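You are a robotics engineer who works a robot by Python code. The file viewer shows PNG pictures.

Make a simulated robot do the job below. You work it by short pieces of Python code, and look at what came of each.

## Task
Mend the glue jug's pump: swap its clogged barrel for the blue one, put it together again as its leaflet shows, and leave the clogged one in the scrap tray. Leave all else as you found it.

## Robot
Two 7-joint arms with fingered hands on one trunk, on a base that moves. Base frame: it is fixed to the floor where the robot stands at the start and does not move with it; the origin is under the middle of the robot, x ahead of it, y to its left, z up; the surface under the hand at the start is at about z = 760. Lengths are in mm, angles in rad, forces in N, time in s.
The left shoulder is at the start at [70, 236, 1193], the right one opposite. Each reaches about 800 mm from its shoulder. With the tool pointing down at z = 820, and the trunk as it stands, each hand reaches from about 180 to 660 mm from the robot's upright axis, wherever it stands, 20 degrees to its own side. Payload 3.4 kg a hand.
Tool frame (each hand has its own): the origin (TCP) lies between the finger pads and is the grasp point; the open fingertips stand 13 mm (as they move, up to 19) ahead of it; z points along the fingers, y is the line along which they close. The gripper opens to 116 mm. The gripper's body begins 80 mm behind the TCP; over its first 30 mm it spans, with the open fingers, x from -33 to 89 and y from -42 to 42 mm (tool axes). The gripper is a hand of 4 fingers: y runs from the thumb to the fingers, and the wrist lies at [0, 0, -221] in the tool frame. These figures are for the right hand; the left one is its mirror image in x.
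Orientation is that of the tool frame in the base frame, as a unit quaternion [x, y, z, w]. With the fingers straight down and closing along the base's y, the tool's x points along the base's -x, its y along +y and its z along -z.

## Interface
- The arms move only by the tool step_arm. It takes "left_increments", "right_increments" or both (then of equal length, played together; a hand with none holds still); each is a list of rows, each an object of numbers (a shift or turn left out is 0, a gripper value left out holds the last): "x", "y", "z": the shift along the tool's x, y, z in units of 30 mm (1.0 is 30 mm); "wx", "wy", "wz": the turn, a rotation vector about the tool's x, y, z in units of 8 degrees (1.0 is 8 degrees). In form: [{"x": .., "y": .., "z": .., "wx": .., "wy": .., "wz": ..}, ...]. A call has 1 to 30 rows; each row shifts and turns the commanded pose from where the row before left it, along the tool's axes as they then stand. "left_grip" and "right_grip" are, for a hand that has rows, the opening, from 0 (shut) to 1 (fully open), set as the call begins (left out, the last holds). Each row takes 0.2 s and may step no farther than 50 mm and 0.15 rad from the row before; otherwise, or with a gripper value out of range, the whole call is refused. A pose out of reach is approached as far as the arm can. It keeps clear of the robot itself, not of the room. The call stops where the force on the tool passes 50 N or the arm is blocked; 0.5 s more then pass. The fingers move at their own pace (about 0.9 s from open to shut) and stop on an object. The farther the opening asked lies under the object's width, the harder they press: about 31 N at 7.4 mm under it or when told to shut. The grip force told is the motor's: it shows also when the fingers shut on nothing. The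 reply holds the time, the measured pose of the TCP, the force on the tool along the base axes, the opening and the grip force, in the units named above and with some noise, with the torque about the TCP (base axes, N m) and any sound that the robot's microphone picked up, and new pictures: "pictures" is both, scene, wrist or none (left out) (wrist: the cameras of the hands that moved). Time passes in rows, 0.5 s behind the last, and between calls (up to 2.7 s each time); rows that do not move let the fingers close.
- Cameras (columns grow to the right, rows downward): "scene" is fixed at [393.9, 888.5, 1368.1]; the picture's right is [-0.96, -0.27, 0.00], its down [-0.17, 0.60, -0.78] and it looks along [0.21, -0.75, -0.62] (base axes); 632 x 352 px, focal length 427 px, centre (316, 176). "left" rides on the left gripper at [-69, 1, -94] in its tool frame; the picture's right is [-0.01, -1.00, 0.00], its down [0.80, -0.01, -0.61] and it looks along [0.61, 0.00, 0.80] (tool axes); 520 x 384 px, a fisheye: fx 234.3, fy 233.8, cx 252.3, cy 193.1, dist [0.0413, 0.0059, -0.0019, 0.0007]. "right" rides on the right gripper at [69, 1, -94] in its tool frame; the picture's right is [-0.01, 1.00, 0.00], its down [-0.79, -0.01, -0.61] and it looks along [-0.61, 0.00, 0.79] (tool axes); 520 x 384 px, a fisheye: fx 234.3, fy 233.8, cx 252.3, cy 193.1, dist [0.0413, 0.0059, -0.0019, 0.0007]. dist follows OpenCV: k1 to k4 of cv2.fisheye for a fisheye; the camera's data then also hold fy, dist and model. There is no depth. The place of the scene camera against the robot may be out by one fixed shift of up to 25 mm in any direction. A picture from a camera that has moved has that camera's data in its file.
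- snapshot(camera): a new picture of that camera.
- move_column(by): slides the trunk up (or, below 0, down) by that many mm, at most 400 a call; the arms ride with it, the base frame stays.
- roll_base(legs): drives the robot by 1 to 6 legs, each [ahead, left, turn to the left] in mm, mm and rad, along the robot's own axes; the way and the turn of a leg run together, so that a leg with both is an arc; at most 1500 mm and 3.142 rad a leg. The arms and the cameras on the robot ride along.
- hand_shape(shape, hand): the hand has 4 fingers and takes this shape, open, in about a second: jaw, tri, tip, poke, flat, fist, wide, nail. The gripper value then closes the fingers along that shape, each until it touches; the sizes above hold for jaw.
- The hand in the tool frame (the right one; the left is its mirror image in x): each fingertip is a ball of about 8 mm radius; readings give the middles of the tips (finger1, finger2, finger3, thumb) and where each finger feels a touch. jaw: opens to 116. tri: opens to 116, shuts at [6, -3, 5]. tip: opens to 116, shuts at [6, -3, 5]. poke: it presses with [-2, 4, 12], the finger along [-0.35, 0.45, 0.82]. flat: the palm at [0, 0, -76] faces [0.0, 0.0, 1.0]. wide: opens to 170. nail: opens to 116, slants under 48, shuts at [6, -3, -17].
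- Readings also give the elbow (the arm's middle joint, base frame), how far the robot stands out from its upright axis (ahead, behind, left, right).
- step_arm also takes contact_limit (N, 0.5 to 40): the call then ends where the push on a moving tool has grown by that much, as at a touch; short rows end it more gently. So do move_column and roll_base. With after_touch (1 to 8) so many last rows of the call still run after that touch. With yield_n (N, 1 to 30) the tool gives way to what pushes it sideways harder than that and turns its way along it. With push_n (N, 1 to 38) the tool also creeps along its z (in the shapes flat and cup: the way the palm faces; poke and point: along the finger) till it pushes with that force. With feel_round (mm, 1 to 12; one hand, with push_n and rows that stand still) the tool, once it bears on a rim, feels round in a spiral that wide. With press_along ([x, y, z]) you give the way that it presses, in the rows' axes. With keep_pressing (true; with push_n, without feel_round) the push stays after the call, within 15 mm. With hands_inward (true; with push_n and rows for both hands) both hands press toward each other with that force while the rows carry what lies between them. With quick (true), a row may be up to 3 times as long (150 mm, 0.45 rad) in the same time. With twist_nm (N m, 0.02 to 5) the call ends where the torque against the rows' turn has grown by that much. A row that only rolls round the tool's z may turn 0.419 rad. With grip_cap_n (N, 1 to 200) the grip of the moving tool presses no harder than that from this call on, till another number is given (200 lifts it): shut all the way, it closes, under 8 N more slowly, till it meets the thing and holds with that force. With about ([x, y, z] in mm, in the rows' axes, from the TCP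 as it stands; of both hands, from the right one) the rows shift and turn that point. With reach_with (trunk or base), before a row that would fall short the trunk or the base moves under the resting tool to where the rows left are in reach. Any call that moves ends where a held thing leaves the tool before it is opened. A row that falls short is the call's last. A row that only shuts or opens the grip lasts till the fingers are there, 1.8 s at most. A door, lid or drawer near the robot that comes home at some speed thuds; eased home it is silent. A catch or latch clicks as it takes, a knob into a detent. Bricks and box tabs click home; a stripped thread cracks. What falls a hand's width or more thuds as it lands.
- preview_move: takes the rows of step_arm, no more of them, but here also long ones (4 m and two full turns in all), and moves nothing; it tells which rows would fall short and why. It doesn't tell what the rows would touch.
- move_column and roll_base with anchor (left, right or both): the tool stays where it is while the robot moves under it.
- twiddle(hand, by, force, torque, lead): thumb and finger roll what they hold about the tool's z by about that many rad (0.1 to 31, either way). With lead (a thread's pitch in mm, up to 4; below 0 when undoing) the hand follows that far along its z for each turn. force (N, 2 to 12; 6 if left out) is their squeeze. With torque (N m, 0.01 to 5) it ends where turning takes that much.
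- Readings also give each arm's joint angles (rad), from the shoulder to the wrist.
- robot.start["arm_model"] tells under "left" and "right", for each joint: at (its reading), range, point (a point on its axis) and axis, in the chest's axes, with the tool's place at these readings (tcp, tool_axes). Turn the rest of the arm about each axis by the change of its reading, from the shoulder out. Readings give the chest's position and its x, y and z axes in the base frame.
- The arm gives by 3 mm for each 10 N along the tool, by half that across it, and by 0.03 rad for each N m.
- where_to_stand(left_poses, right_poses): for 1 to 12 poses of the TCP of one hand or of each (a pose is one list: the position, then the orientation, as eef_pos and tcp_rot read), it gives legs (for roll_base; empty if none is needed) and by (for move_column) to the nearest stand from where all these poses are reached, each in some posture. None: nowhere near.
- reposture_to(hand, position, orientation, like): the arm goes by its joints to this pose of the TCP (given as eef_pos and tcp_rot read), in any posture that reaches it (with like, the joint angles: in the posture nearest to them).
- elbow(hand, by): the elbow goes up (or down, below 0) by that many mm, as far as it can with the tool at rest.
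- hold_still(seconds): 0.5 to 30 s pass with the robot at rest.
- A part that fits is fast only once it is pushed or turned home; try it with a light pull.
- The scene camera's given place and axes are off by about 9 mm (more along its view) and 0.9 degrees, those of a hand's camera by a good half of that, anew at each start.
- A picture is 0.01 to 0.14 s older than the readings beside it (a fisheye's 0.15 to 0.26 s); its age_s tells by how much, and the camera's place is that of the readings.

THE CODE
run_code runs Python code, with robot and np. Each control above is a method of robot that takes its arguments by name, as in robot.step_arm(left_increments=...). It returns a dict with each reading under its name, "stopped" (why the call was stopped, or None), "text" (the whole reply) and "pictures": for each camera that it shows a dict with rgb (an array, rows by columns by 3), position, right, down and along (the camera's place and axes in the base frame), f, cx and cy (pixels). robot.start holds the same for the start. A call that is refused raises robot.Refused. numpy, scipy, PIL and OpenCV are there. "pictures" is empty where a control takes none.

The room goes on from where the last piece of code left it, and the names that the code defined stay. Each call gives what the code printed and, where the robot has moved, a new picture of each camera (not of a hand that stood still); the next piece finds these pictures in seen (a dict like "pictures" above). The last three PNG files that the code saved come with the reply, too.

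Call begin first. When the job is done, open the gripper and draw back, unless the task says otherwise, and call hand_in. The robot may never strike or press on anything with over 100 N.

Request:
begin()

```text
The code runs in /workdir/runs/start0.
t: 0.0
left_eef_pos: [362.9, 464.2, 1030.0]
left_tcp_rot: [0.0, 1.0, -0.001, 0.0]
left_wrist_force: [-0.5, 0.8, -0.5]
left_ft_torque: [0.03, 0.02, -0.01]
left_opening: 116.0
left_finger_force: 0.0
left_shape: jaw
left_fingertips: [[-19.4, 65.6, 6.1], [18.2, 65.9, 4.7], [18.6, -66.1, 4.3], [-18.7, -65.9, 5.6]]
left_joint angles: [-0.136, 1.281, 0.52, 1.948, 1.421, -2.018, 1.817]
left_elbow: [83.9, 501.0, 1124.6]
right_eef_pos: [569.6, 11.0, 1075.6]
right_tcp_rot: [0.0, 1.0, -0.001, 0.0]
right_wrist_force: [-0.1, 0.0, 0.1]
right_ft_torque: [-0.05, 0.01, -0.01]
right_opening: 116.0
right_finger_force: 0.1
right_shape: jaw
right_fingertips: [[19.5, 66.0, 5.8], [-19.0, 66.3, 4.6], [-18.8, -65.9, 5.6], [18.8, -65.9, 5.0]]
right_joint angles: [1.888, -0.112, -1.855, 0.674, -1.127, 1.623, 2.321]
right_elbow: [327.9, -176.5, 1268.8]
trunk travel left (down, up): [-700.0, 240.0]
robot x, y, heading: [0.5, -0.0, -0.002]
stands out: [620.0, 263.0, 568.0, 292.0]
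chest position: [2.8, 2.5, 1193.6]
chest axes: [[1.0, 0.0, -0.0026], [0.0, 1.0, -0.0019], [0.0026, 0.0019, 1.0]]
at 0 s; pictures: scene, right, left
```

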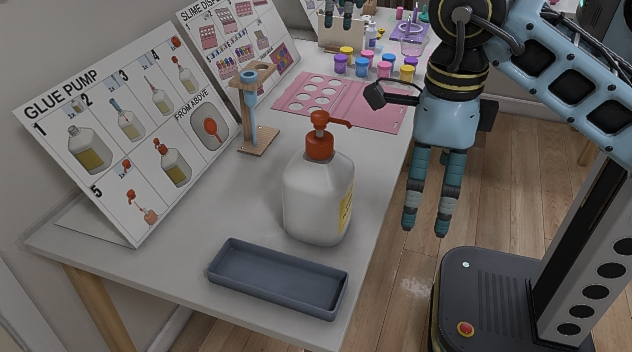

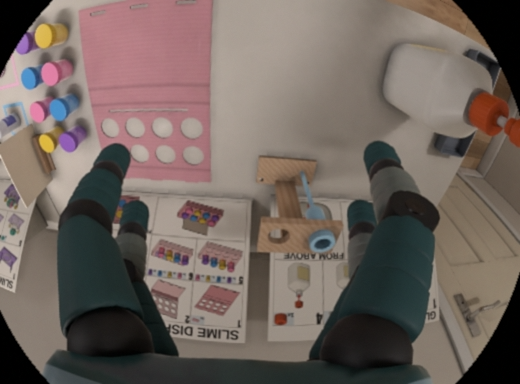

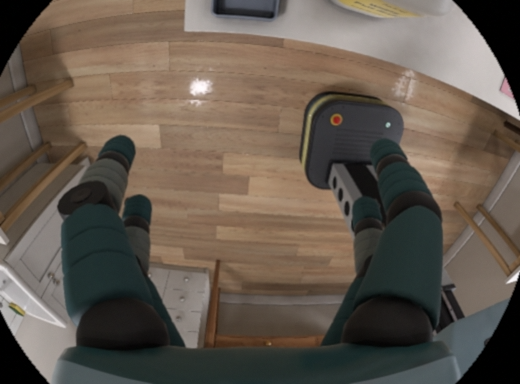

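```python
from PIL import Image
import cv2
print(robot.start.keys())
for k,v in robot.start['pictures'].items():
    print(k,{a:(b if a!='rgb' else b.shape) for a,b in v.items()})
print(robot.start['arm_model'])
def sv(img,name,box=None,s=3):
    im=Image.fromarray(img)
    if box: im=im.crop(box)
    im=im.resize((int(im.width*s),int(im.height*s)),Image.BICUBIC)
    im.save(name)
sv(robot.start['pictures']['scene']['rgb'],'a.png',(0,0,260,260),4.5)
sv(robot.start['pictures']['scene']['rgb'],'b.png',(190,40,420,340),4)
sv(robot.start['pictures']['right']['rgb'],'c.png',None,2.5)
```

```text
dict_keys(['stopped', 'text', 't', 'left_eef_pos', 'left_tcp_rot', 'left_wrist_force', 'left_ft_torque', 'left_opening', 'left_finger_force', 'left_shape', 'left_fingertips', 'left_joint angles', 'left_elbow', 'right_eef_pos', 'right_tcp_rot', 'right_wrist_force', 'right_ft_torque', 'right_opening', 'right_finger_force', 'right_shape', 'right_fingertips', 'right_joint angles', 'right_elbow', 'trunk travel left (down, up)', 'robot x, y, heading', 'stands out', 'chest position', 'chest axes', 'pictures', 'arm_model'])
scene {'position': array([ 393.9,  888.5, 1368.1]), 'right': array([-0.9642, -0.2653,  0.    ]), 'down': array([-0.1655,  0.6016, -0.7815]), 'along': array([ 0.2073, -0.7535, -0.6239]), 'f': 426.9, 'cx': 316.0, 'cy': 176.0, 'age_s': 0.057, 'rgb': (352, 632, 3)}
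right {'position': array([ 500.9,   12.6, 1171.5]), 'right': array([ 0.01  ,  1.    , -0.0013]), 'down': array([ 0.795 , -0.0071,  0.6066]), 'along': array([ 0.6066, -0.0071, -0.795 ]), 'f': 234.3, 'cx': 252.3, 'cy': 193.1, 'fy': 233.8, 'dist': array([ 0.0413,  0.0059, -0.0019,  0.0007]), 'model': 'fisheye', 'age_s': 0.174, 'rgb': (384, 520, 3)}
left {'position': array([ 431.8,  465. , 1123.3]), 'right': array([ 0.0087, -1.    ,  0.0014]), 'down': array([-0.794 , -0.0061,  0.6079]), 'along': array([-0.6078, -0.0064, -0.7941]), 'f': 234.3, 'cx': 252.3, 'cy': 193.1, 'fy': 233.8, 'dist': array([ 0.0413,  0.0059, -0.0019,  0.0007]), 'model': 'fisheye', 'age_s': 0.223, 'rgb': (384, 520, 3)}
{'left': {'at': [-0.13701, 1.28107, 0.52063, 1.94761, 1.42122, -2.01743, 1.81654], 'range': [[-1.15192, 2.96706], [-0.40143, 2.56563], [-2.56563, 2.56563], [0.03491, 2.51327], [-2.86234, 2.86234], [-2.00713, 2.00713], [-3.00197, 3.00197]], 'point': [[66.9, 167.0, 0.6], [66.9, 233.9, 0.7], [63.8, 312.5, -22.4], [82.9, 500.2, -66.0], [176.4, 505.7, -27.5], [356.6, 460.1, 62.2], [356.8, 460.2, 7.2]], 'axis': [[0.0, -1.0, -0.0019], [0.991, 0.0003, -0.134], [0.0383, -0.9588, 0.2814], [0.3815, -0.2462, -0.891], [-0.8729, 0.2212, -0.4349], [-0.244, -0.9698, -0.0037], [-0.0042, -0.0027, 1.0]], 'slides': [False, False, False, False, False, False, False], 'tcp': [357.5, 460.7, -159.2], 'tool_axes': [[-1.0, 0.0007, -0.0042], [0.0007, 1.0, 0.0027], [0.0042, 0.0027, -1.0]]}, 'right': {'at': [1.88775, -0.11118, -1.85616, 0.673, -1.12783, 1.62403, 2.32146], 'range': [[-1.15192, 2.96706], [-0.40143, 2.56563], [-2.56563, 2.56563], [0.03491, 2.51327], [-2.86234, 2.86234], [-2.00713, 2.00713], [-3.00197, 3.00197]], 'point': [[66.9, -171.4, -0.1], [66.9, -238.3, -0.2], [144.3, -229.3, 25.5], [324.6, -180.8, 76.7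], [412.6, -134.0, 94.6], [563.3, 6.5, 106.6], [563.5, 6.7, 51.6]], 'axis': [[0.0, -1.0, -0.0019], [0.3141, 0.0018, -0.9494], [0.9435, 0.1104, 0.3124], [-0.3311, 0.278, 0.9017], [0.7299, 0.6811, 0.058], [-0.6822, 0.7312, -0.0007], [0.004, 0.0028, -1.0]], 'slides': [False, False, False, False, False, False, False], 'tcp': [564.2, 7.1, -114.8], 'tool_axes': [[-1.0, 0.0, -0.004], [0.0, 1.0, 0.0028], [0.004, 0.0028, -1.0]]}}
at 0 s; pictures: a.png, b.png, c.png
```

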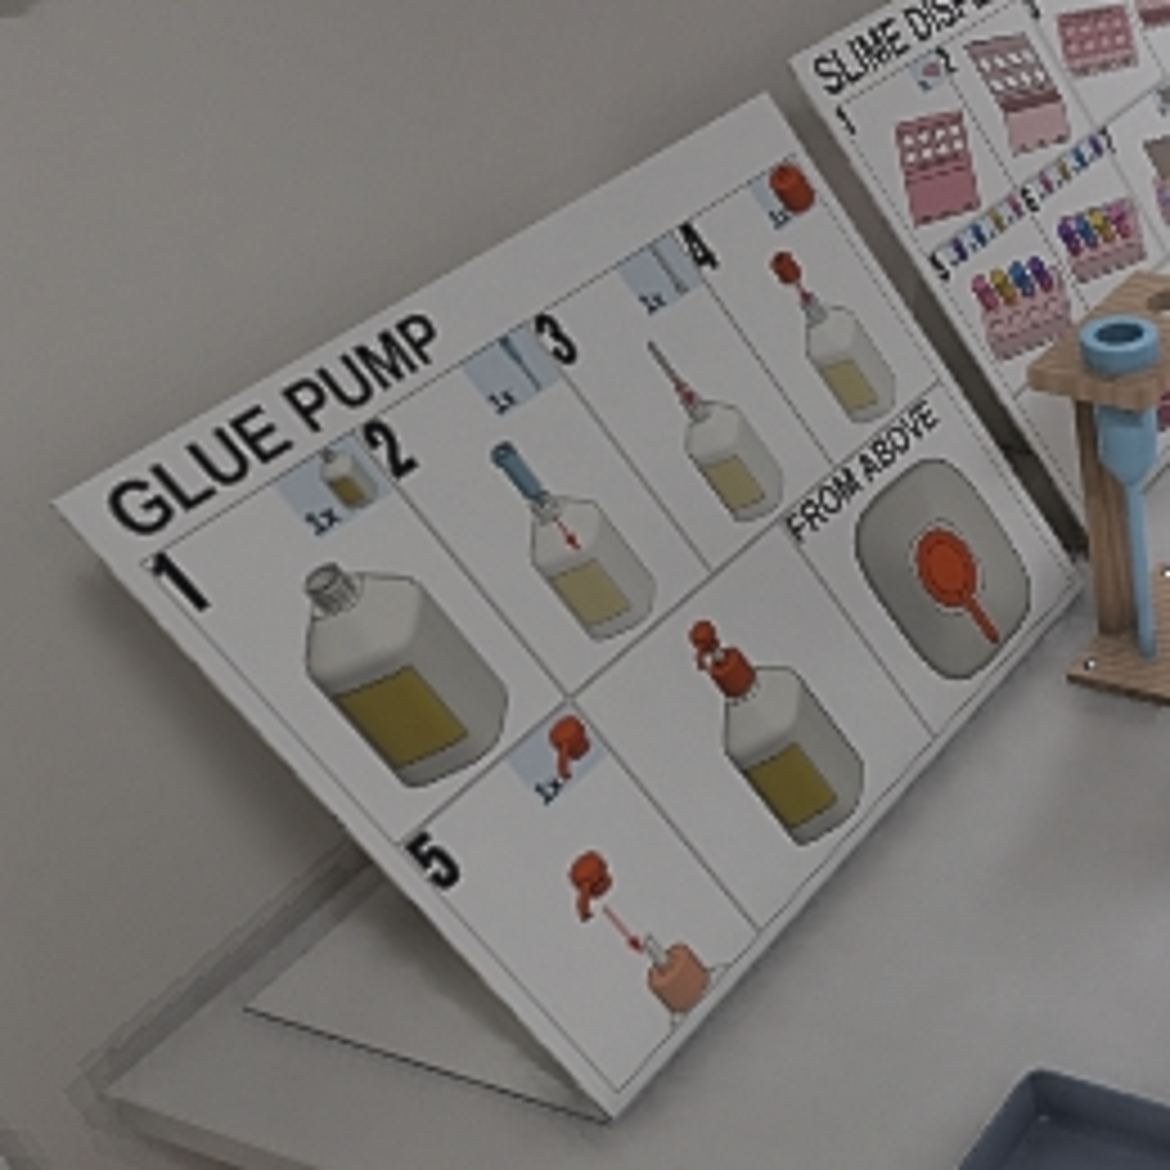

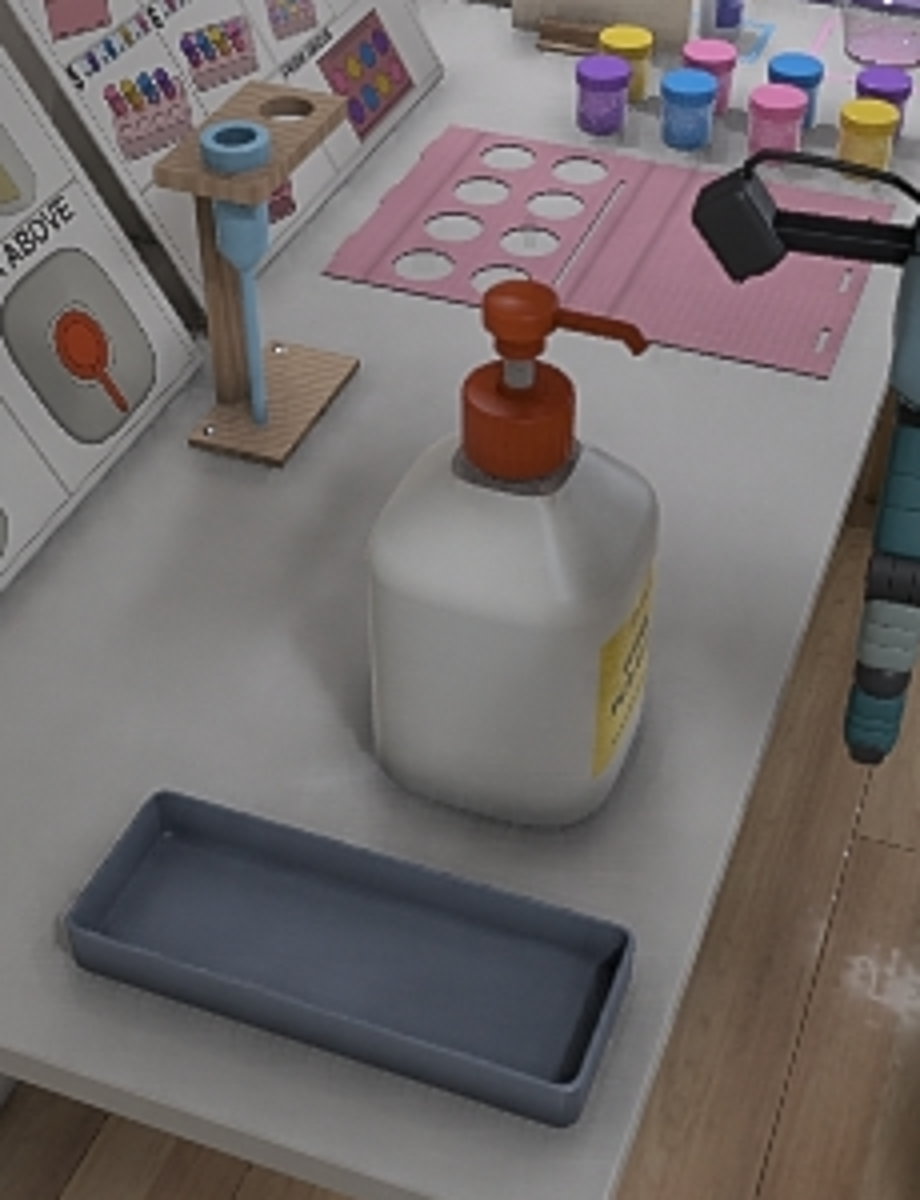

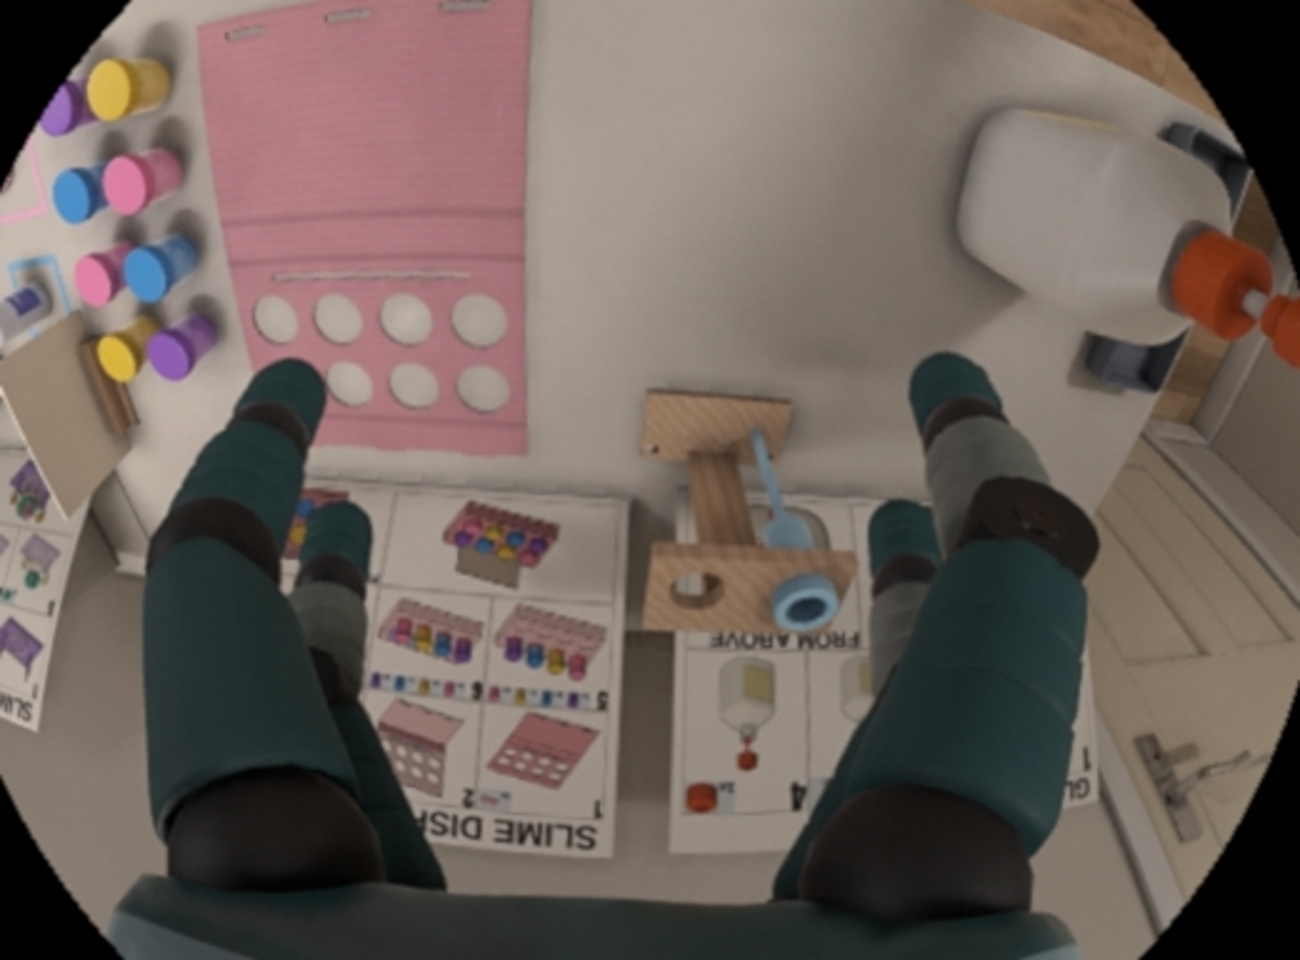

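```python
from scipy.spatial.transform import Rotation as R
import json, time
def ray(cam,u,v):
    if cam.get('model')=='fisheye':
        x=(u-cam['cx'])/cam['f']; y=(v-cam['cy'])/cam['fy']
        td=np.hypot(x,y); k=cam['dist']; t=td
        for _ in range(20):
            f=t*(1+k[0]*t**2+k[1]*t**4+k[2]*t**6+k[3]*t**8)-td
            t-=f/(1+3*k[0]*t**2+5*k[1]*t**4+7*k[2]*t**6+9*k[3]*t**8)
        s=np.sin(t)/td if td>1e-9 else 1
        d=x*s*cam['right']+y*s*cam['down']+np.cos(t)*cam['along']
    else:
        d=(u-cam['cx'])/cam['f']*cam['right']+(v-cam['cy'])/cam['f']*cam['down']+cam['along']
    return np.array(cam['position'],float),d/np.linalg.norm(d)
def proj(cam,P):
    P=np.atleast_2d(np.array(P,float))-cam['position']
    x=P@cam['right'];y=P@cam['down'];z=P@cam['along']
    if cam.get('model')=='fisheye':
        r=np.hypot(x,y)+1e-12;t=np.arctan2(r,z);k=cam['dist']
        td=t*(1+k[0]*t**2+k[1]*t**4+k[2]*t**6+k[3]*t**8)
        o=np.stack([cam['cx']+cam['f']*td*x/r,cam['cy']+cam['fy']*td*y/r],1)
    else:
        o=np.stack([cam['cx']+cam['f']*x/z,cam['cy']+cam['f']*y/z],1)
    return o[0] if len(o)==1 else o
def onz(cam,u,v,z):
    p,d=ray(cam,u,v); return p+d*(z-p[2])/d[2]
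def tri(*obs):
    A=np.zeros((3,3));b=np.zeros(3);rs=[]
    for c,u,v in obs:
        p,d=ray(c,u,v);M=np.eye(3)-np.outer(d,d);A+=M;b+=M@p;rs.append((p,M))
    X=np.linalg.solve(A,b)
    return X.round(1),[round(float(np.linalg.norm(M@(X-p))),1) for p,M in rs]
np.set_printoptions(suppress=True,precision=3,linewidth=160)
S0=robot.start['pictures']['scene'];R0=robot.start['pictures']['right'];L0=robot.start['pictures']['left']
print('collar top/stem',tri((S0,190+519/4,40+385/4),(R0,1247/2.5,298/2.5)))
print('blue top',tri((S0,190+235/4,40+135/4),(R0,806/2.5,606/2.5)))
print('blue bottom',tri((S0,190+260/4,40+420/4),(R0,756/2.5,432/2.5)))
print('hole',tri((S0,190+287/4,40+106/4),(R0,697/2.5,589/2.5)))
print('rack base corner',tri((S0,190+280/4,40+460/4),(R0,792/2.5,401/2.5)),tri((S0,190+358/4,40+360/4),(R0,648/2.5,390/2.5)))
for n,(u,v,z) in dict(t1=(162,792,785),t2=(68,920,785),t3=(578,1092,785),t4=(632,930,785),e1=(610,1190,760),e2=(850,470,760),pk1=(325,273,760),pk2=(828,377,760),jb=(550,825,760)).items():
    print(n,onz(S0,190+u/4,40+v/4,z))
for n,(u,v,z) in dict(l1=(612,1120,760),l2=(1085,580,760),tc=(100,1095,760)).items():
    print(n,onz(S0,u/4.5,v/4.5,z))
```

```text
collar top/stem (array([544.3, 309.6, 974.5]), [2.4, 2.4])
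blue top (array([753.9, 108.4, 965.4]), [5.8, 5.8])
blue bottom (array([754.8, 109.8, 783.1]), [6.3, 6.3])
hole (array([748.5,  46.5, 955.4]), [6.2, 6.2])
rack base corner (array([730.5, 137.7, 777.1]), [7.4, 7.4]) (array([721.5,  23.3, 777.7]), [7.7, 7.7])
t1 [691.519 403.775 785.   ]
t2 [699.41  483.181 785.   ]
t3 [468.832 507.232 785.   ]
t4 [464.999 424.241 785.   ]
e1 [450.003 529.824 760.   ]
e2 [413.587  29.657 760.   ]
pk1 [ 800.989 -110.452  760.   ]
pk2 [438.928 -69.709 760.   ]
jb [518.422 353.819 760.   ]
l1 [864.101 455.774 760.   ]
l2 [840.323  13.826 760.   ]
tc [1081.404  501.06   760.   ]
at 0 s; pictures: none, as the robot has not moved
```

```python
print(tri((L0,336,119),(S0,466,329)),tri((L0,388,125),(S0,465,264)))
for u,v in [(305,100),(320,93),(350,92),(385,98),(402,115),(301,150),(310,180)]:
    print(u,v,onz(L0,u,v,250),onz(L0,u,v,150))
print('table corner',onz(L0,185,31,760),onz(L0,400,62,760),onz(L0,505,118,760))
print('leg',onz(S0,75,268,720))
ST={'r':robot.start}
def upd(r):
    ST['r']=r; return r
def pose(h):
    r=ST['r']; return np.array(r[h+'_eef_pos'],float),R.from_quat(r[h+'_tcp_rot'])
def rot(z,y):
    z=np.array(z,float);z/=np.linalg.norm(z);y=np.array(y,float);y-=z*(y@z);y/=np.linalg.norm(y)
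    return R.from_matrix(np.stack([np.cross(y,z),y,z],1))
def down(yaw_deg=0):
    return R.from_euler('z',yaw_deg,degrees=True)*rot([0,0,-1],[0,1,0])
def mkrows(p0,r0,p1,r1,step=30,ang=0.12,n=None):
    p0=np.array(p0,float);p1=np.array(p1,float)
    rv=(r0.inv()*r1).as_rotvec()
    if n is None: n=max(1,int(np.ceil(max(np.linalg.norm(p1-p0)/step,np.linalg.norm(rv)/ang))))
    rows=[];r=r0
    for i in range(n):
        d=r.inv().apply((p1-p0)/n)/30;w=np.degrees(rv/n)/8
        rows.append(dict(x=d[0],y=d[1],z=d[2],wx=w[0],wy=w[1],wz=w[2]))
        r=r*R.from_rotvec(rv/n)
    return [{k:float(v) for k,v in q.items()} for q in rows]
def show(h,r=None):
    r=r or ST['r']
    q=R.from_quat(r[h+'_tcp_rot']).as_matrix()
    print(h,'t',r['t'],'pos',r[h+'_eef_pos'],'z',q[:,2],'y',q[:,1],'F',r[h+'_wrist_force'],'T',r[h+'_ft_torque'],'open',r[h+'_opening'],'ff',r[h+'_finger_force'],'stop',r['stopped'])
    for l in r['text'].split('\n'):
        if any(w in l.lower() for w in ['sound','heard','short','touch','microph']): print('   ',l)
def move(h,p=None,r=None,step=30,ang=0.12,grip=None,quiet=False,d=None,**kw):
    p0,r0=pose(h)
    if d is not None: p=p0+np.array(d,float)
    if p is None:p=p0
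    if r is None:r=r0
    rows=mkrows(p0,r0,p,r,step,ang)
    while rows:
        a={h+'_increments':rows[:30]};rows=rows[30:]
        if grip is not None:a[h+'_grip']=grip
        res=upd(robot.step_arm(**a,**kw))
        if res['stopped']:break
    if not quiet or res['stopped']: show(h)
    return res
def prev(h,p,r):
    p0,r0=pose(h)
    print(robot.preview_move(**{h+'_increments':mkrows(p0,r0,p,r,60,0.2)})['text'])
def snap(c):
    r=robot.snapshot(camera=c); return r['pictures'][c]
r=upd(robot.move_column(by=80));print(r['text'])
```

```text
(array([170. , 159.2, 327.6]), [4.6, 4.6]) (array([181.4, -34.1, 370.6]), [5.7, 5.7])
305 100 [208.526 262.846 250.   ] [182.96  239.697 150.   ]
320 93 [240.092 207.665 250.   ] [218.14  178.198 150.   ]
350 92 [255.476  87.593 250.   ] [235.286  44.376 150.   ]
385 98 [250.241 -71.648 250.   ] [ 229.451 -133.098  150.   ]
402 115 [ 188.445 -176.597  250.   ] [ 160.579 -250.065  150.   ]
301 150 [ -6.745 255.528 250.   ] [-56.962 231.542 150.   ]
310 180 [-158.81   194.091  250.   ] [-226.439  163.07   150.   ]
table corner [445.713 560.93  760.   ] [421.056 227.351 760.   ] [ 372.749 -108.391  760.   ]
leg [979.539 500.713 720.   ]
t: 1.7
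left_eef_pos: [363.0, 463.6, 1109.8]
left_tcp_rot: [0.0, 1.0, -0.001, -0.001]
left_wrist_force: [0.3, 0.1, 0.3]
left_ft_torque: [-0.01, -0.03, 0.02]
left_opening: 116.0
left_finger_force: 0.0
left_shape: jaw
left_fingertips: [[-19.4, 65.6, 6.1], [18.2, 65.9, 4.7], [18.6, -66.1, 4.3], [-18.7, -65.9, 5.6]]
left_joint angles: [-0.138, 1.281, 0.518, 1.948, 1.421, -2.016, 1.817]
left_elbow: [88.3, 502.2, 1207.7]
right_eef_pos: [570.2, 11.3, 1154.2]
right_tcp_rot: [0.0, 1.0, -0.001, -0.001]
right_wrist_force: [-0.6, 0.0, 0.5]
right_ft_torque: [-0.02, 0.0, 0.0]
right_opening: 116.0
right_finger_force: 0.1
right_shape: jaw
right_fingertips: [[19.5, 66.0, 5.8], [-19.0, 66.3, 4.6], [-18.8, -65.9, 5.6], [18.8, -65.9, 5.0]]
right_joint angles: [1.885, -0.112, -1.857, 0.674, -1.127, 1.623, 2.321]
right_elbow: [326.9, -179.4, 1347.0]
trunk travel left (down, up): [-780.0, 160.0]
robot x, y, heading: [0.5, -0.0, -0.002]
stands out: [621.0, 263.0, 569.0, 292.0]
chest position: [3.8, 1.9, 1273.1]
chest axes: [[1.0, 0.0, -0.0028], [0.0, 1.0, -0.0019], [0.0028, 0.0019, 1.0]]
at 2 s; pictures: scene, right, left
```

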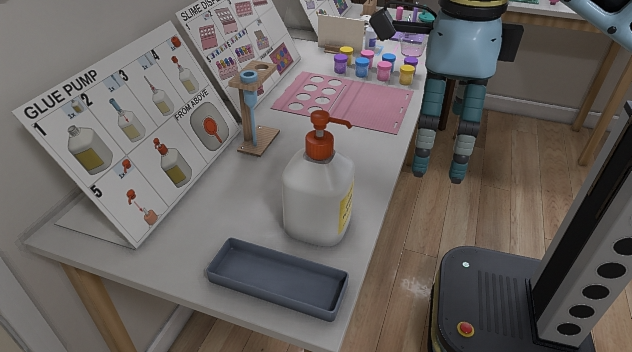

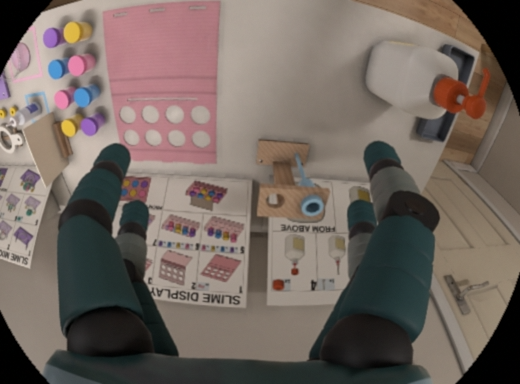

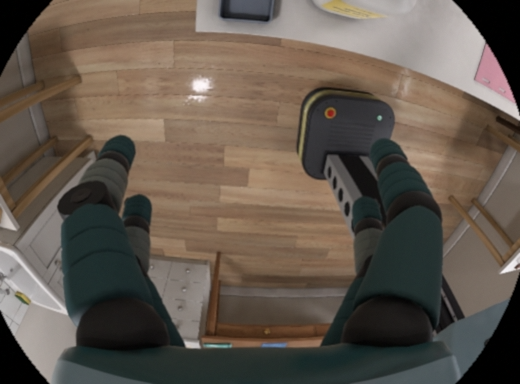

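```python
R1=seen['right'];L1=seen['left']
r=upd(robot.roll_base(legs=[[150,180,0]]));print(r['text'])
```

```text
t: 4.2
left_eef_pos: [514.6, 646.4, 1110.8]
left_tcp_rot: [-0.001, 1.0, -0.001, 0.0]
left_wrist_force: [-1.0, -0.7, -0.2]
left_ft_torque: [0.01, 0.01, 0.01]
left_opening: 116.0
left_finger_force: 0.1
left_shape: jaw
left_fingertips: [[-19.4, 65.6, 6.1], [18.2, 65.9, 4.7], [18.6, -66.1, 4.3], [-18.7, -65.9, 5.6]]
left_joint angles: [-0.138, 1.281, 0.518, 1.948, 1.421, -2.016, 1.817]
left_elbow: [239.7, 680.1, 1206.8]
right_eef_pos: [723.4, 193.0, 1155.8]
right_tcp_rot: [-0.001, 1.0, -0.001, 0.0]
right_wrist_force: [-0.9, 0.0, 0.2]
right_ft_torque: [0.02, 0.0, 0.02]
right_opening: 116.0
right_finger_force: 0.0
right_shape: jaw
right_fingertips: [[19.5, 66.0, 5.8], [-19.0, 66.3, 4.6], [-18.8, -65.9, 5.6], [18.8, -65.9, 5.0]]
right_joint angles: [1.887, -0.112, -1.857, 0.67, -1.127, 1.625, 2.32]
right_elbow: [479.6, 4.9, 1350.0]
trunk travel left (down, up): [-781.0, 159.0]
robot x, y, heading: [153.5, 181.5, 0.003]
stands out: [620.0, 263.0, 568.0, 293.0]
chest position: [155.7, 184.7, 1272.8]
chest axes: [[1.0, 0.002, -0.002], [-0.002, 1.0, -0.0011], [0.002, 0.0011, 1.0]]
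at 4 s; pictures: scene, right, left
```

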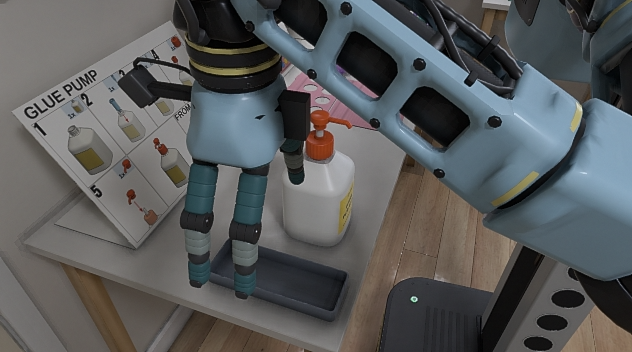

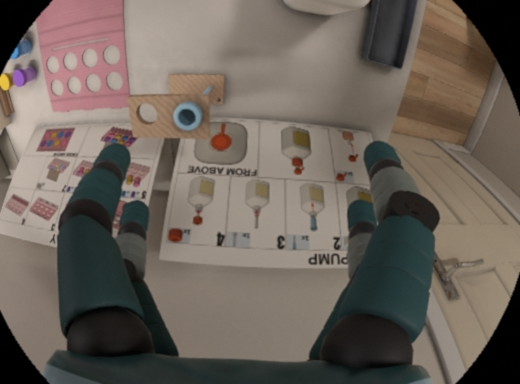

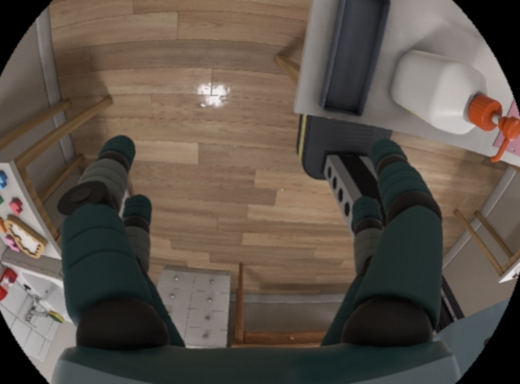

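```python
R2=seen['right'];L2=seen['left']
move('right',[720,250,1120],down(0))
move('right',[740,250,985],R.from_euler('y',-8,degrees=True)*down(0))
c=snap('right');R3=c
def rect(cam,center,right,dn,w,h,s):
    # orthographic plane rectification
    us,vs=np.meshgrid(np.arange(int(w*s)),np.arange(int(h*s)))
    P=np.array(center)+((us/s-w/2)[...,None])*np.array(right)+((vs/s-h/2)[...,None])*np.array(dn)
    uv=proj(cam,P.reshape(-1,3)).reshape(us.shape+(2,)).astype(np.float32)
    return cv2.remap(cam['rgb'],uv[...,0],uv[...,1],cv2.INTER_CUBIC)
Image.fromarray(rect(c,[925,235,885],[0,-1,0],[-0.5,0,-0.866],480,340,2.8)).save('a.png')
```

```text
right t 5.6 pos [722.0, 238.8, 1126.0] z [-0.002 -0.002 -1.   ] y [-0.002  1.    -0.002] F [0.5, -0.1, 0.8] T [-0.01, -0.04, -0.04] open 116.0 ff 0.1 stop None
    right hand out of reach, approached as far as the arm can: row 3 (row 3: the arm would meet the robot's body; short by 13.0 mm and 0.0 rad)
right t 7.2 pos [739.3, 252.5, 984.8] z [ 0.14   0.004 -0.99 ] y [0.002 1.    0.004] F [-1.3, 0.4, -1.0] T [0.0, -0.03, -0.01] open 116.0 ff 0.1 stop None
at 7 s; pictures: scene, right, a.png
```

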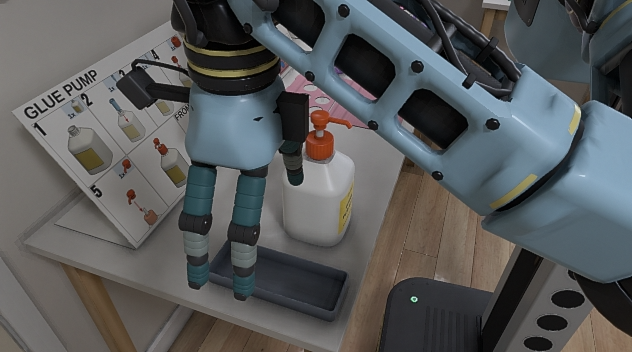

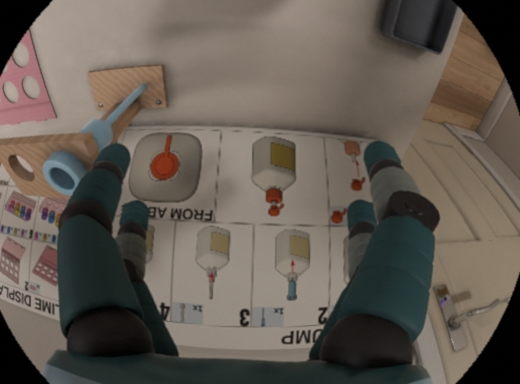

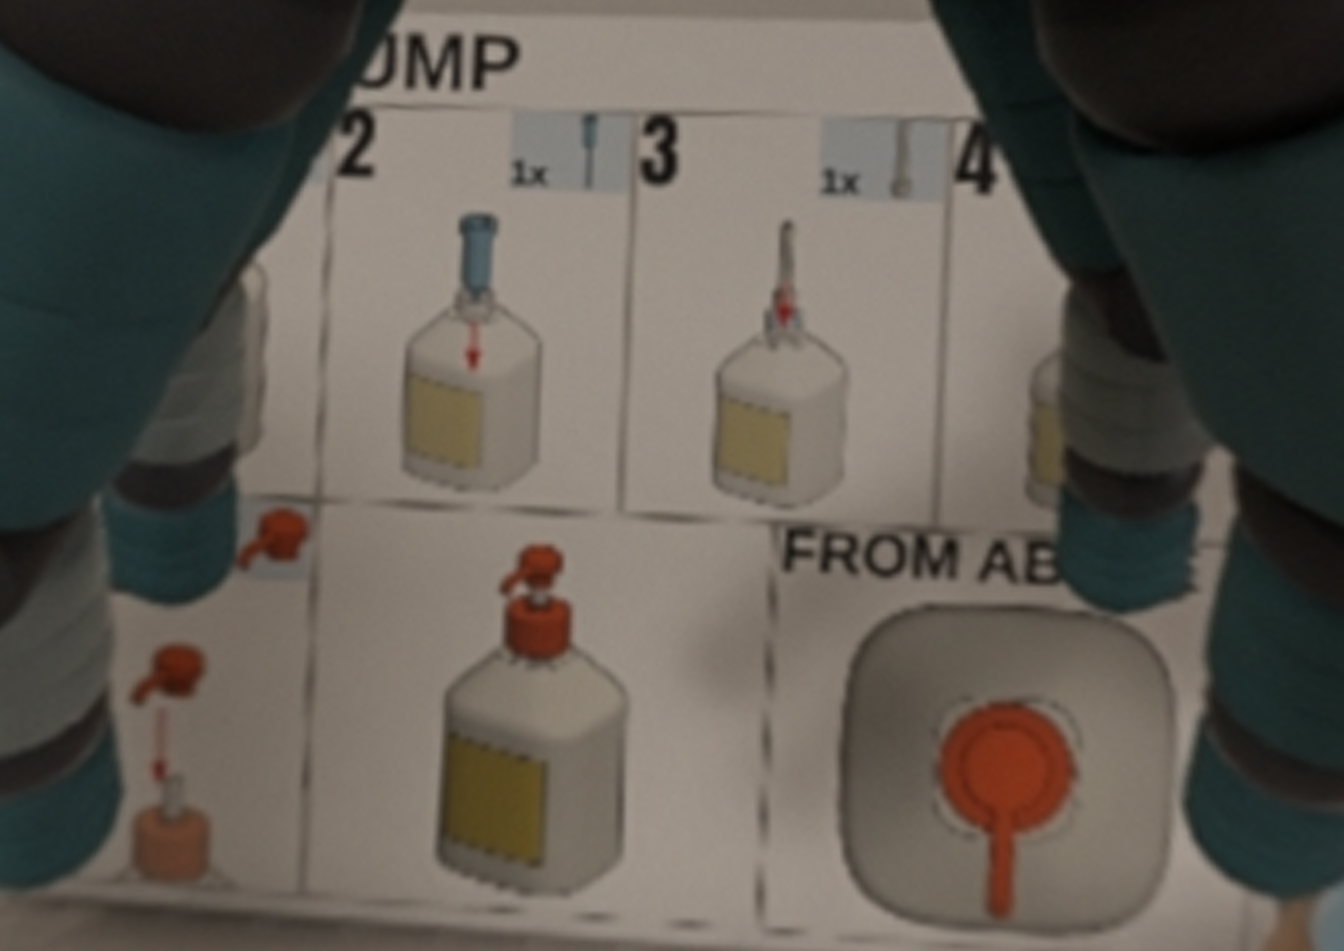

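```python
print('leg foot',onz(L2,279,57,0))
move('right',[690,200,1080],down(0))
move('right',[620,120,1100],down(0))
for sh in ['tip','tri','wide','jaw']:
    r=upd(robot.hand_shape(shape=sh,hand='right'))
    print(sh,r['right_opening'],r['right_fingertips'])
    for g in ([0.45,0.26,0.1] if sh!='wide' else [0.75]):
        r=upd(robot.step_arm(right_increments=[{}]*3,right_grip=g))
        print('  ',g,r['right_opening'],r['right_fingertips'])
        if g==0.26:
            c=snap('right');sv(c['rgb'],'sh_%s.png'%sh,None,1.5)
    r=upd(robot.step_arm(right_increments=[{}]*3,right_grip=1))
```

```text
leg foot [490.015 515.104   0.   ]
right t 9.3 pos [688.5, 198.7, 1080.5] z [ 0.002 -0.006 -1.   ] y [ 0.004  1.    -0.006] F [-0.8, 0.8, 0.6] T [0.0, 0.0, 0.03] open 116.0 ff 0.1 stop None
right t 10.6 pos [619.9, 116.0, 1099.1] z [ 0.002  0.004 -1.   ] y [-0.008  1.     0.004] F [0.9, 0.0, 0.0] T [-0.01, 0.01, 0.0] open 116.0 ff 0.2 stop None
tip 116.0 [[19.5, 66.0, 5.8], [-19.0, 66.3, 4.6], [-18.8, -65.9, 5.6], [18.8, -65.9, 5.0]]
   0.45 51.4 [[19.2, 33.3, 4.5], [-17.9, 33.3, 4.3], [-19.3, -32.8, 3.7], [18.9, -33.7, 4.0]]
   0.26 29.7 [[18.8, 22.7, 4.9], [-18.9, 23.0, 4.9], [-18.5, -22.8, 5.5], [18.6, -22.4, 4.9]]
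   0.1 9.8 [[19.0, 12.9, 4.6], [-19.9, 12.9, 4.2], [-18.3, -12.8, 3.9], [19.0, -13.5, 4.4]]
tri 115.7 [[18.7, 65.7, 4.4], [-19.5, 65.3, 4.5], [-19.1, -66.2, 4.2], [18.9, -65.9, 5.0]]
   0.45 51.7 [[20.0, 33.9, 4.6], [-17.6, 34.2, 5.1], [-19.0, -34.4, 5.0], [18.8, -34.0, 4.0]]
   0.26 30.9 [[18.9, 22.8, 4.2], [-19.6, 22.4, 3.9], [-19.0, -22.3, 3.6], [19.2, -23.0, 4.2]]
   0.1 11.0 [[19.5, 12.5, 5.4], [-19.1, 12.8, 4.9], [-20.1, -13.2, 4.4], [19.5, -13.2, 5.4]]
wide 169.8 [[18.3, 93.0, -13.3], [-18.7, 92.6, -12.8], [-19.5, -93.4, -12.6], [19.6, -93.9, -13.1]]
   0.75 128.0 [[18.8, 71.0, 1.2], [-19.1, 71.0, 2.3], [-19.2, -71.5, 2.3], [19.3, -71.9, 0.8]]
jaw 115.2 [[19.3, 66.7, 3.2], [-19.8, 68.6, 3.8], [-18.5, -68.0, 3.9], [19.3, -67.5, 3.5]]
   0.45 51.7 [[18.3, 33.7, 4.7], [-19.3, 34.5, 5.1], [-18.9, -33.8, 5.8], [18.1, -33.2, 4.0]]
   0.26 29.6 [[18.5, 23.2, 4.7], [-19.4, 22.5, 5.6], [-18.9, -23.0, 5.6], [19.2, -22.5, 5.3]]
   0.1 10.7 [[19.5, 11.5, 4.2], [-18.9, 12.6, 3.3], [-19.1, -11.7, 3.1], [19.3, -12.6, 3.6]]
at 37 s; pictures: scene, right, sh_tip.png, sh_tri.png, sh_jaw.png
```

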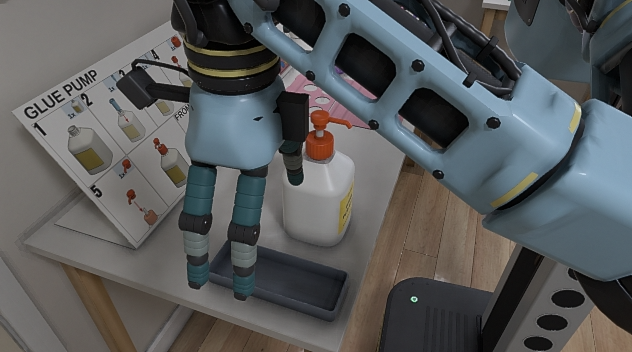

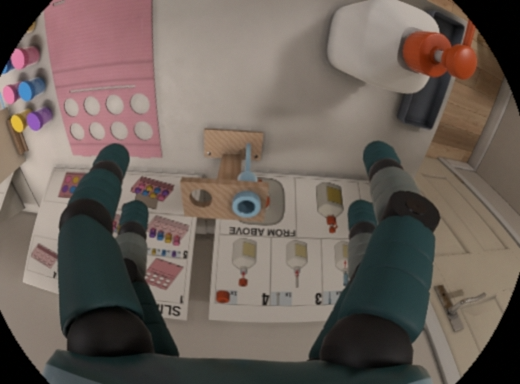

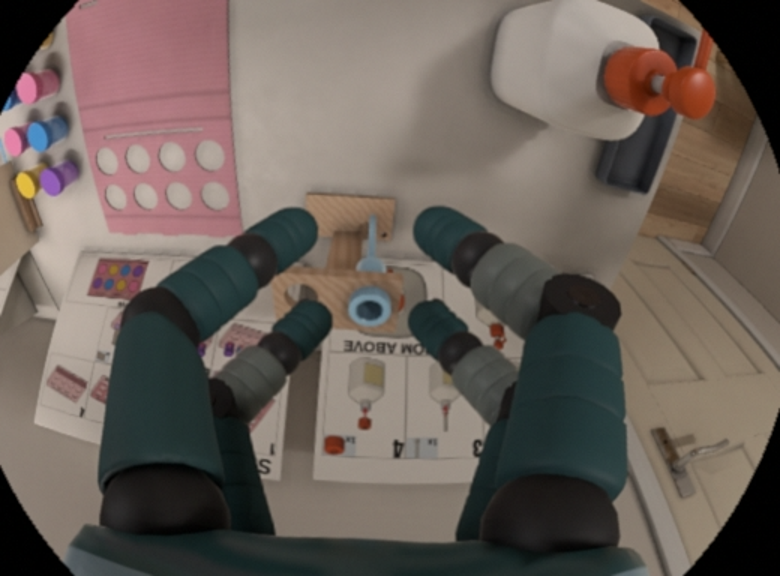

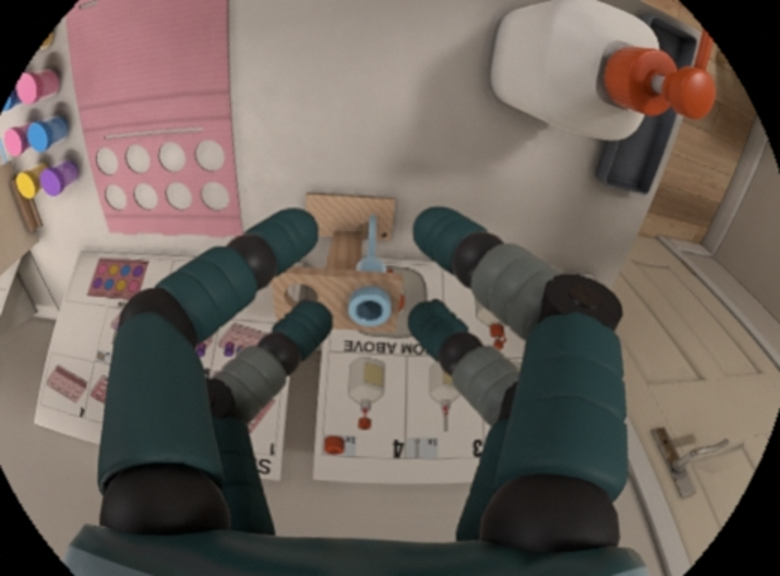

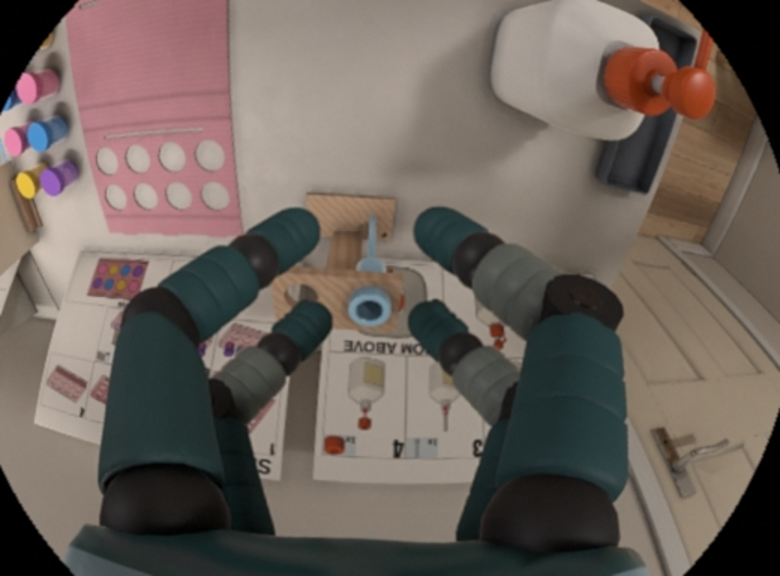

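```python
R4=seen['right']
r=upd(robot.roll_base(legs=[[45,20,0]]));print(r['robot x, y, heading'],r['stopped']);show('left');show('right')
def side(yaw_deg,tilt_deg,h='left'):
    # tool z points along yaw (0=+x), tilted down by tilt; camera on top
    a=np.radians(yaw_deg);t=np.radians(tilt_deg)
    z=np.array([np.cos(a)*np.cos(t),np.sin(a)*np.cos(t),-np.sin(t)])
    y=np.array([-np.sin(a),np.cos(a),0.])   # left hand: x points down
    if h=='right': y=-y
    return rot(z,y)
print(side(-90,0).as_matrix(),side(90,0,'right').as_matrix())
prev('left',[560,520,1000],side(-90,10))
prev('right',[544,310,1080],down(0))
prev('right',[544,310,1180],down(0))
prev('right',[754,108,1180],down(0))
```

```text
[199.8, 204.3, 0.004] None
left t 38.8 pos [559.3, 666.4, 1111.4] z [ 0.    -0.002 -1.   ] y [-0.002  1.    -0.002] F [-0.4, 0.7, 0.1] T [-0.04, 0.01, -0.01] open 116.0 ff 0.0 stop None
right t 38.8 pos [663.4, 134.7, 1099.1] z [-0.002  0.002 -1.   ] y [-0.008  1.     0.002] F [-0.1, 1.0, -0.1] T [0.02, -0.02, 0.03] open 116.1 ff 0.1 stop None
[[ 0.  1.  0.]
 [ 0.  0. -1.]
 [-1.  0.  0.]] [[0. 1. 0.]
 [0. 0. 1.]
 [1. 0. 0.]]
every row is in reach
left fingertips at the last pose, as now bent (base frame): [[625.0, 511.0, 1017.0], [625.0, 518.0, 980.0], [493.0, 518.0, 980.0], [493.0, 511.0, 1017.0]]
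every row is in reach
right fingertips at the last pose, as now bent (base frame): [[526.0, 377.0, 1075.0], [564.0, 377.0, 1075.0], [563.0, 245.0, 1075.0], [525.0, 246.0, 1075.0]]
every row is in reach
right fingertips at the last pose, as now bent (base frame): [[525.0, 376.0, 1175.0], [563.0, 377.0, 1175.0], [563.0, 245.0, 1175.0], [525.0, 245.0, 1175.0]]
every row is in reach
right fingertips at the last pose, as now bent (base frame): [[735.0, 174.0, 1175.0], [773.0, 175.0, 1175.0], [773.0, 43.0, 1175.0], [735.0, 43.0, 1175.0]]
at 39 s; pictures: scene, right, left
```

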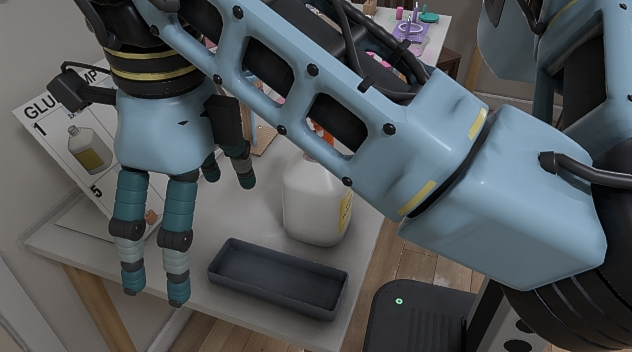

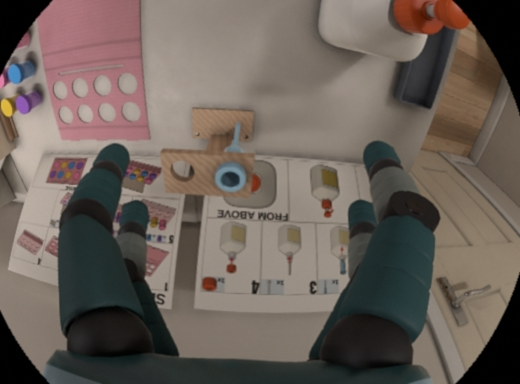

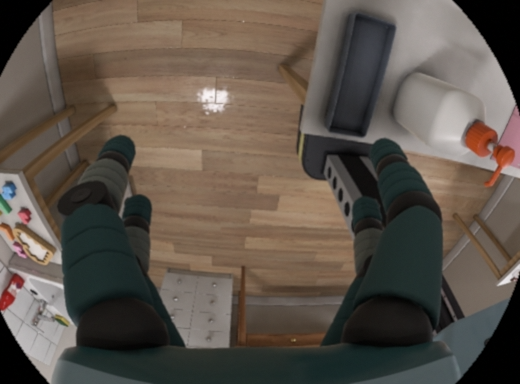

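```python
R5=seen['right'];L5=seen['left']
VR=[R0,R1,R2,R3,R4,R5];VL=[L0,L1,L2,L5]
move('left',[555,520,1000],side(-90,10))
print(ST['r']['left_joint angles'],ST['r']['left_elbow'])
move('right',[544,310,1100],down(0))
print(ST['r']['right_joint angles'],ST['r']['right_elbow'])
```

```text
left t 43.6 pos [555.8, 518.1, 1000.2] z [ 0.001 -0.985 -0.174] y [ 1.     0.001 -0.003] F [-0.3, 0.8, 0.6] T [0.01, 0.01, 0.01] open 116.0 ff 0.0 stop None
[-0.143, 0.791, 0.225, 1.424, 2.171, -1.817, -0.131] [268.4, 636.5, 1082.9]
right t 46.0 pos [544.1, 309.7, 1102.8] z [-0.004  0.004 -1.   ] y [0.002 1.    0.004] F [0.1, 0.3, 0.1] T [-0.01, -0.01, 0.02] open 116.1 ff 0.0 stop None
[2.253, -0.136, -1.984, 1.618, -0.836, 1.133, 3.011] [482.0, 29.3, 1434.2]
at 46 s; pictures: scene, right, left
```

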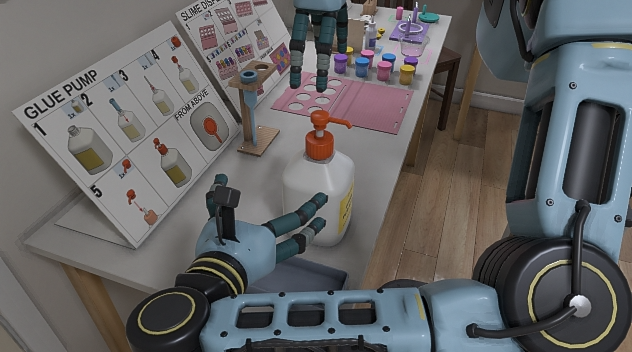

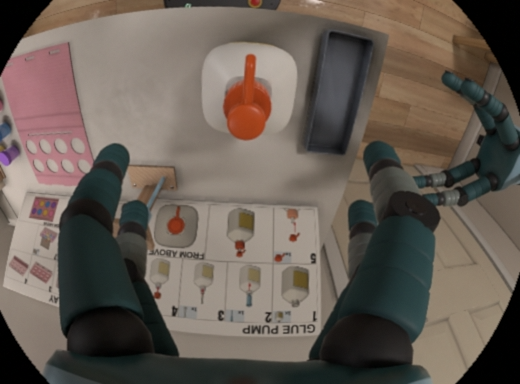

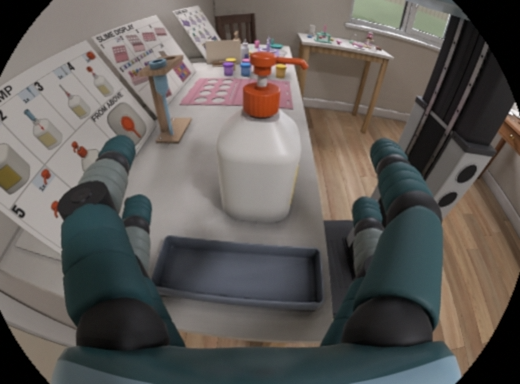

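```python
VR.append(seen['right']);VL.append(seen['left'])
for p,y in [([544,310,1070],30),([544,310,1070],90),([560,290,1090],140),([544,310,1070],190),([640,200,1060],120),([740,120,1040],60),([754,108,1030],0),([700,60,1060],-20),([600,120,1060],10)]:
    move('right',p,down(y),quiet=True);robot.hold_still(seconds=0.5)
    VR.append(snap('right'));print(ST['r']['right_eef_pos'],ST['r']['right_joint angles'])
for p,y,t in [([555,440,940],-90,0),([620,450,960],-115,10),([480,440,960],-55,10),([555,470,1060],-90,35),([550,400,930],-90,-10)]:
    move('left',p,side(y,t),quiet=True);robot.hold_still(seconds=0.5)
    VL.append(snap('left'));print(ST['r']['left_eef_pos'],ST['r']['left_joint angles'])
def mont(ims,name,nc=3):
    h,w=ims[0].shape[:2];nr=-(-len(ims)//nc);M=np.zeros((nr*h,nc*w,3),np.uint8)
    for i,m in enumerate(ims):M[i//nc*h:(i//nc+1)*h,i%nc*w:(i%nc+1)*w]=m
    Image.fromarray(M).save(name)
mont([c['rgb'] for c in VR[-9:]],'a.png');mont([c['rgb'] for c in VL[-6:]],'b.png')
```

```text
[543.7, 310.5, 1066.6] [2.138, -0.14, -1.979, 1.632, -0.981, 1.119, 2.564]
[544.5, 310.9, 1070.0] [2.005, -0.087, -1.869, 1.621, -1.131, 1.243, 1.566]
[561.1, 289.6, 1091.2] [1.939, 0.019, -1.773, 1.649, -1.21, 1.36, 0.682]
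[542.6, 310.5, 1070.5] [1.84, -0.047, -1.731, 1.634, -1.316, 1.388, -0.106]
[642.1, 198.9, 1059.7] [1.901, 0.264, -1.911, 1.639, -1.257, 1.304, 0.757]
[735.6, 120.3, 1039.1] [1.852, 0.314, -2.032, 1.325, -1.215, 1.295, 1.426]
[755.7, 108.3, 1031.7] [1.873, 0.271, -2.136, 1.227, -1.112, 1.243, 2.367]
[701.4, 58.3, 1058.0] [2.073, 0.518, -2.215, 1.628, -1.131, 1.19, 2.808]
[598.9, 120.3, 1061.5] [2.143, 0.485, -2.135, 1.986, -1.19, 1.155, 2.676]
[554.2, 438.9, 942.5] [-0.087, 0.574, 0.066, 1.319, 2.117, -1.768, -0.265]
[621.2, 451.8, 956.3] [0.749, 0.661, -0.813, 0.682, 2.21, -2.007, -0.513]
[479.6, 441.0, 960.2] [-1.169, 0.773, 0.368, 2.096, 2.595, -0.834, -0.581]
[554.6, 469.0, 1061.8] [-0.749, 1.351, 0.581, 1.983, 2.314, -1.281, 0.08]
[549.0, 400.5, 929.9] [0.016, 0.717, -0.41, 1.194, 2.529, -1.632, -0.534]
at 81 s; pictures: scene, right, left, a.png, b.png
```

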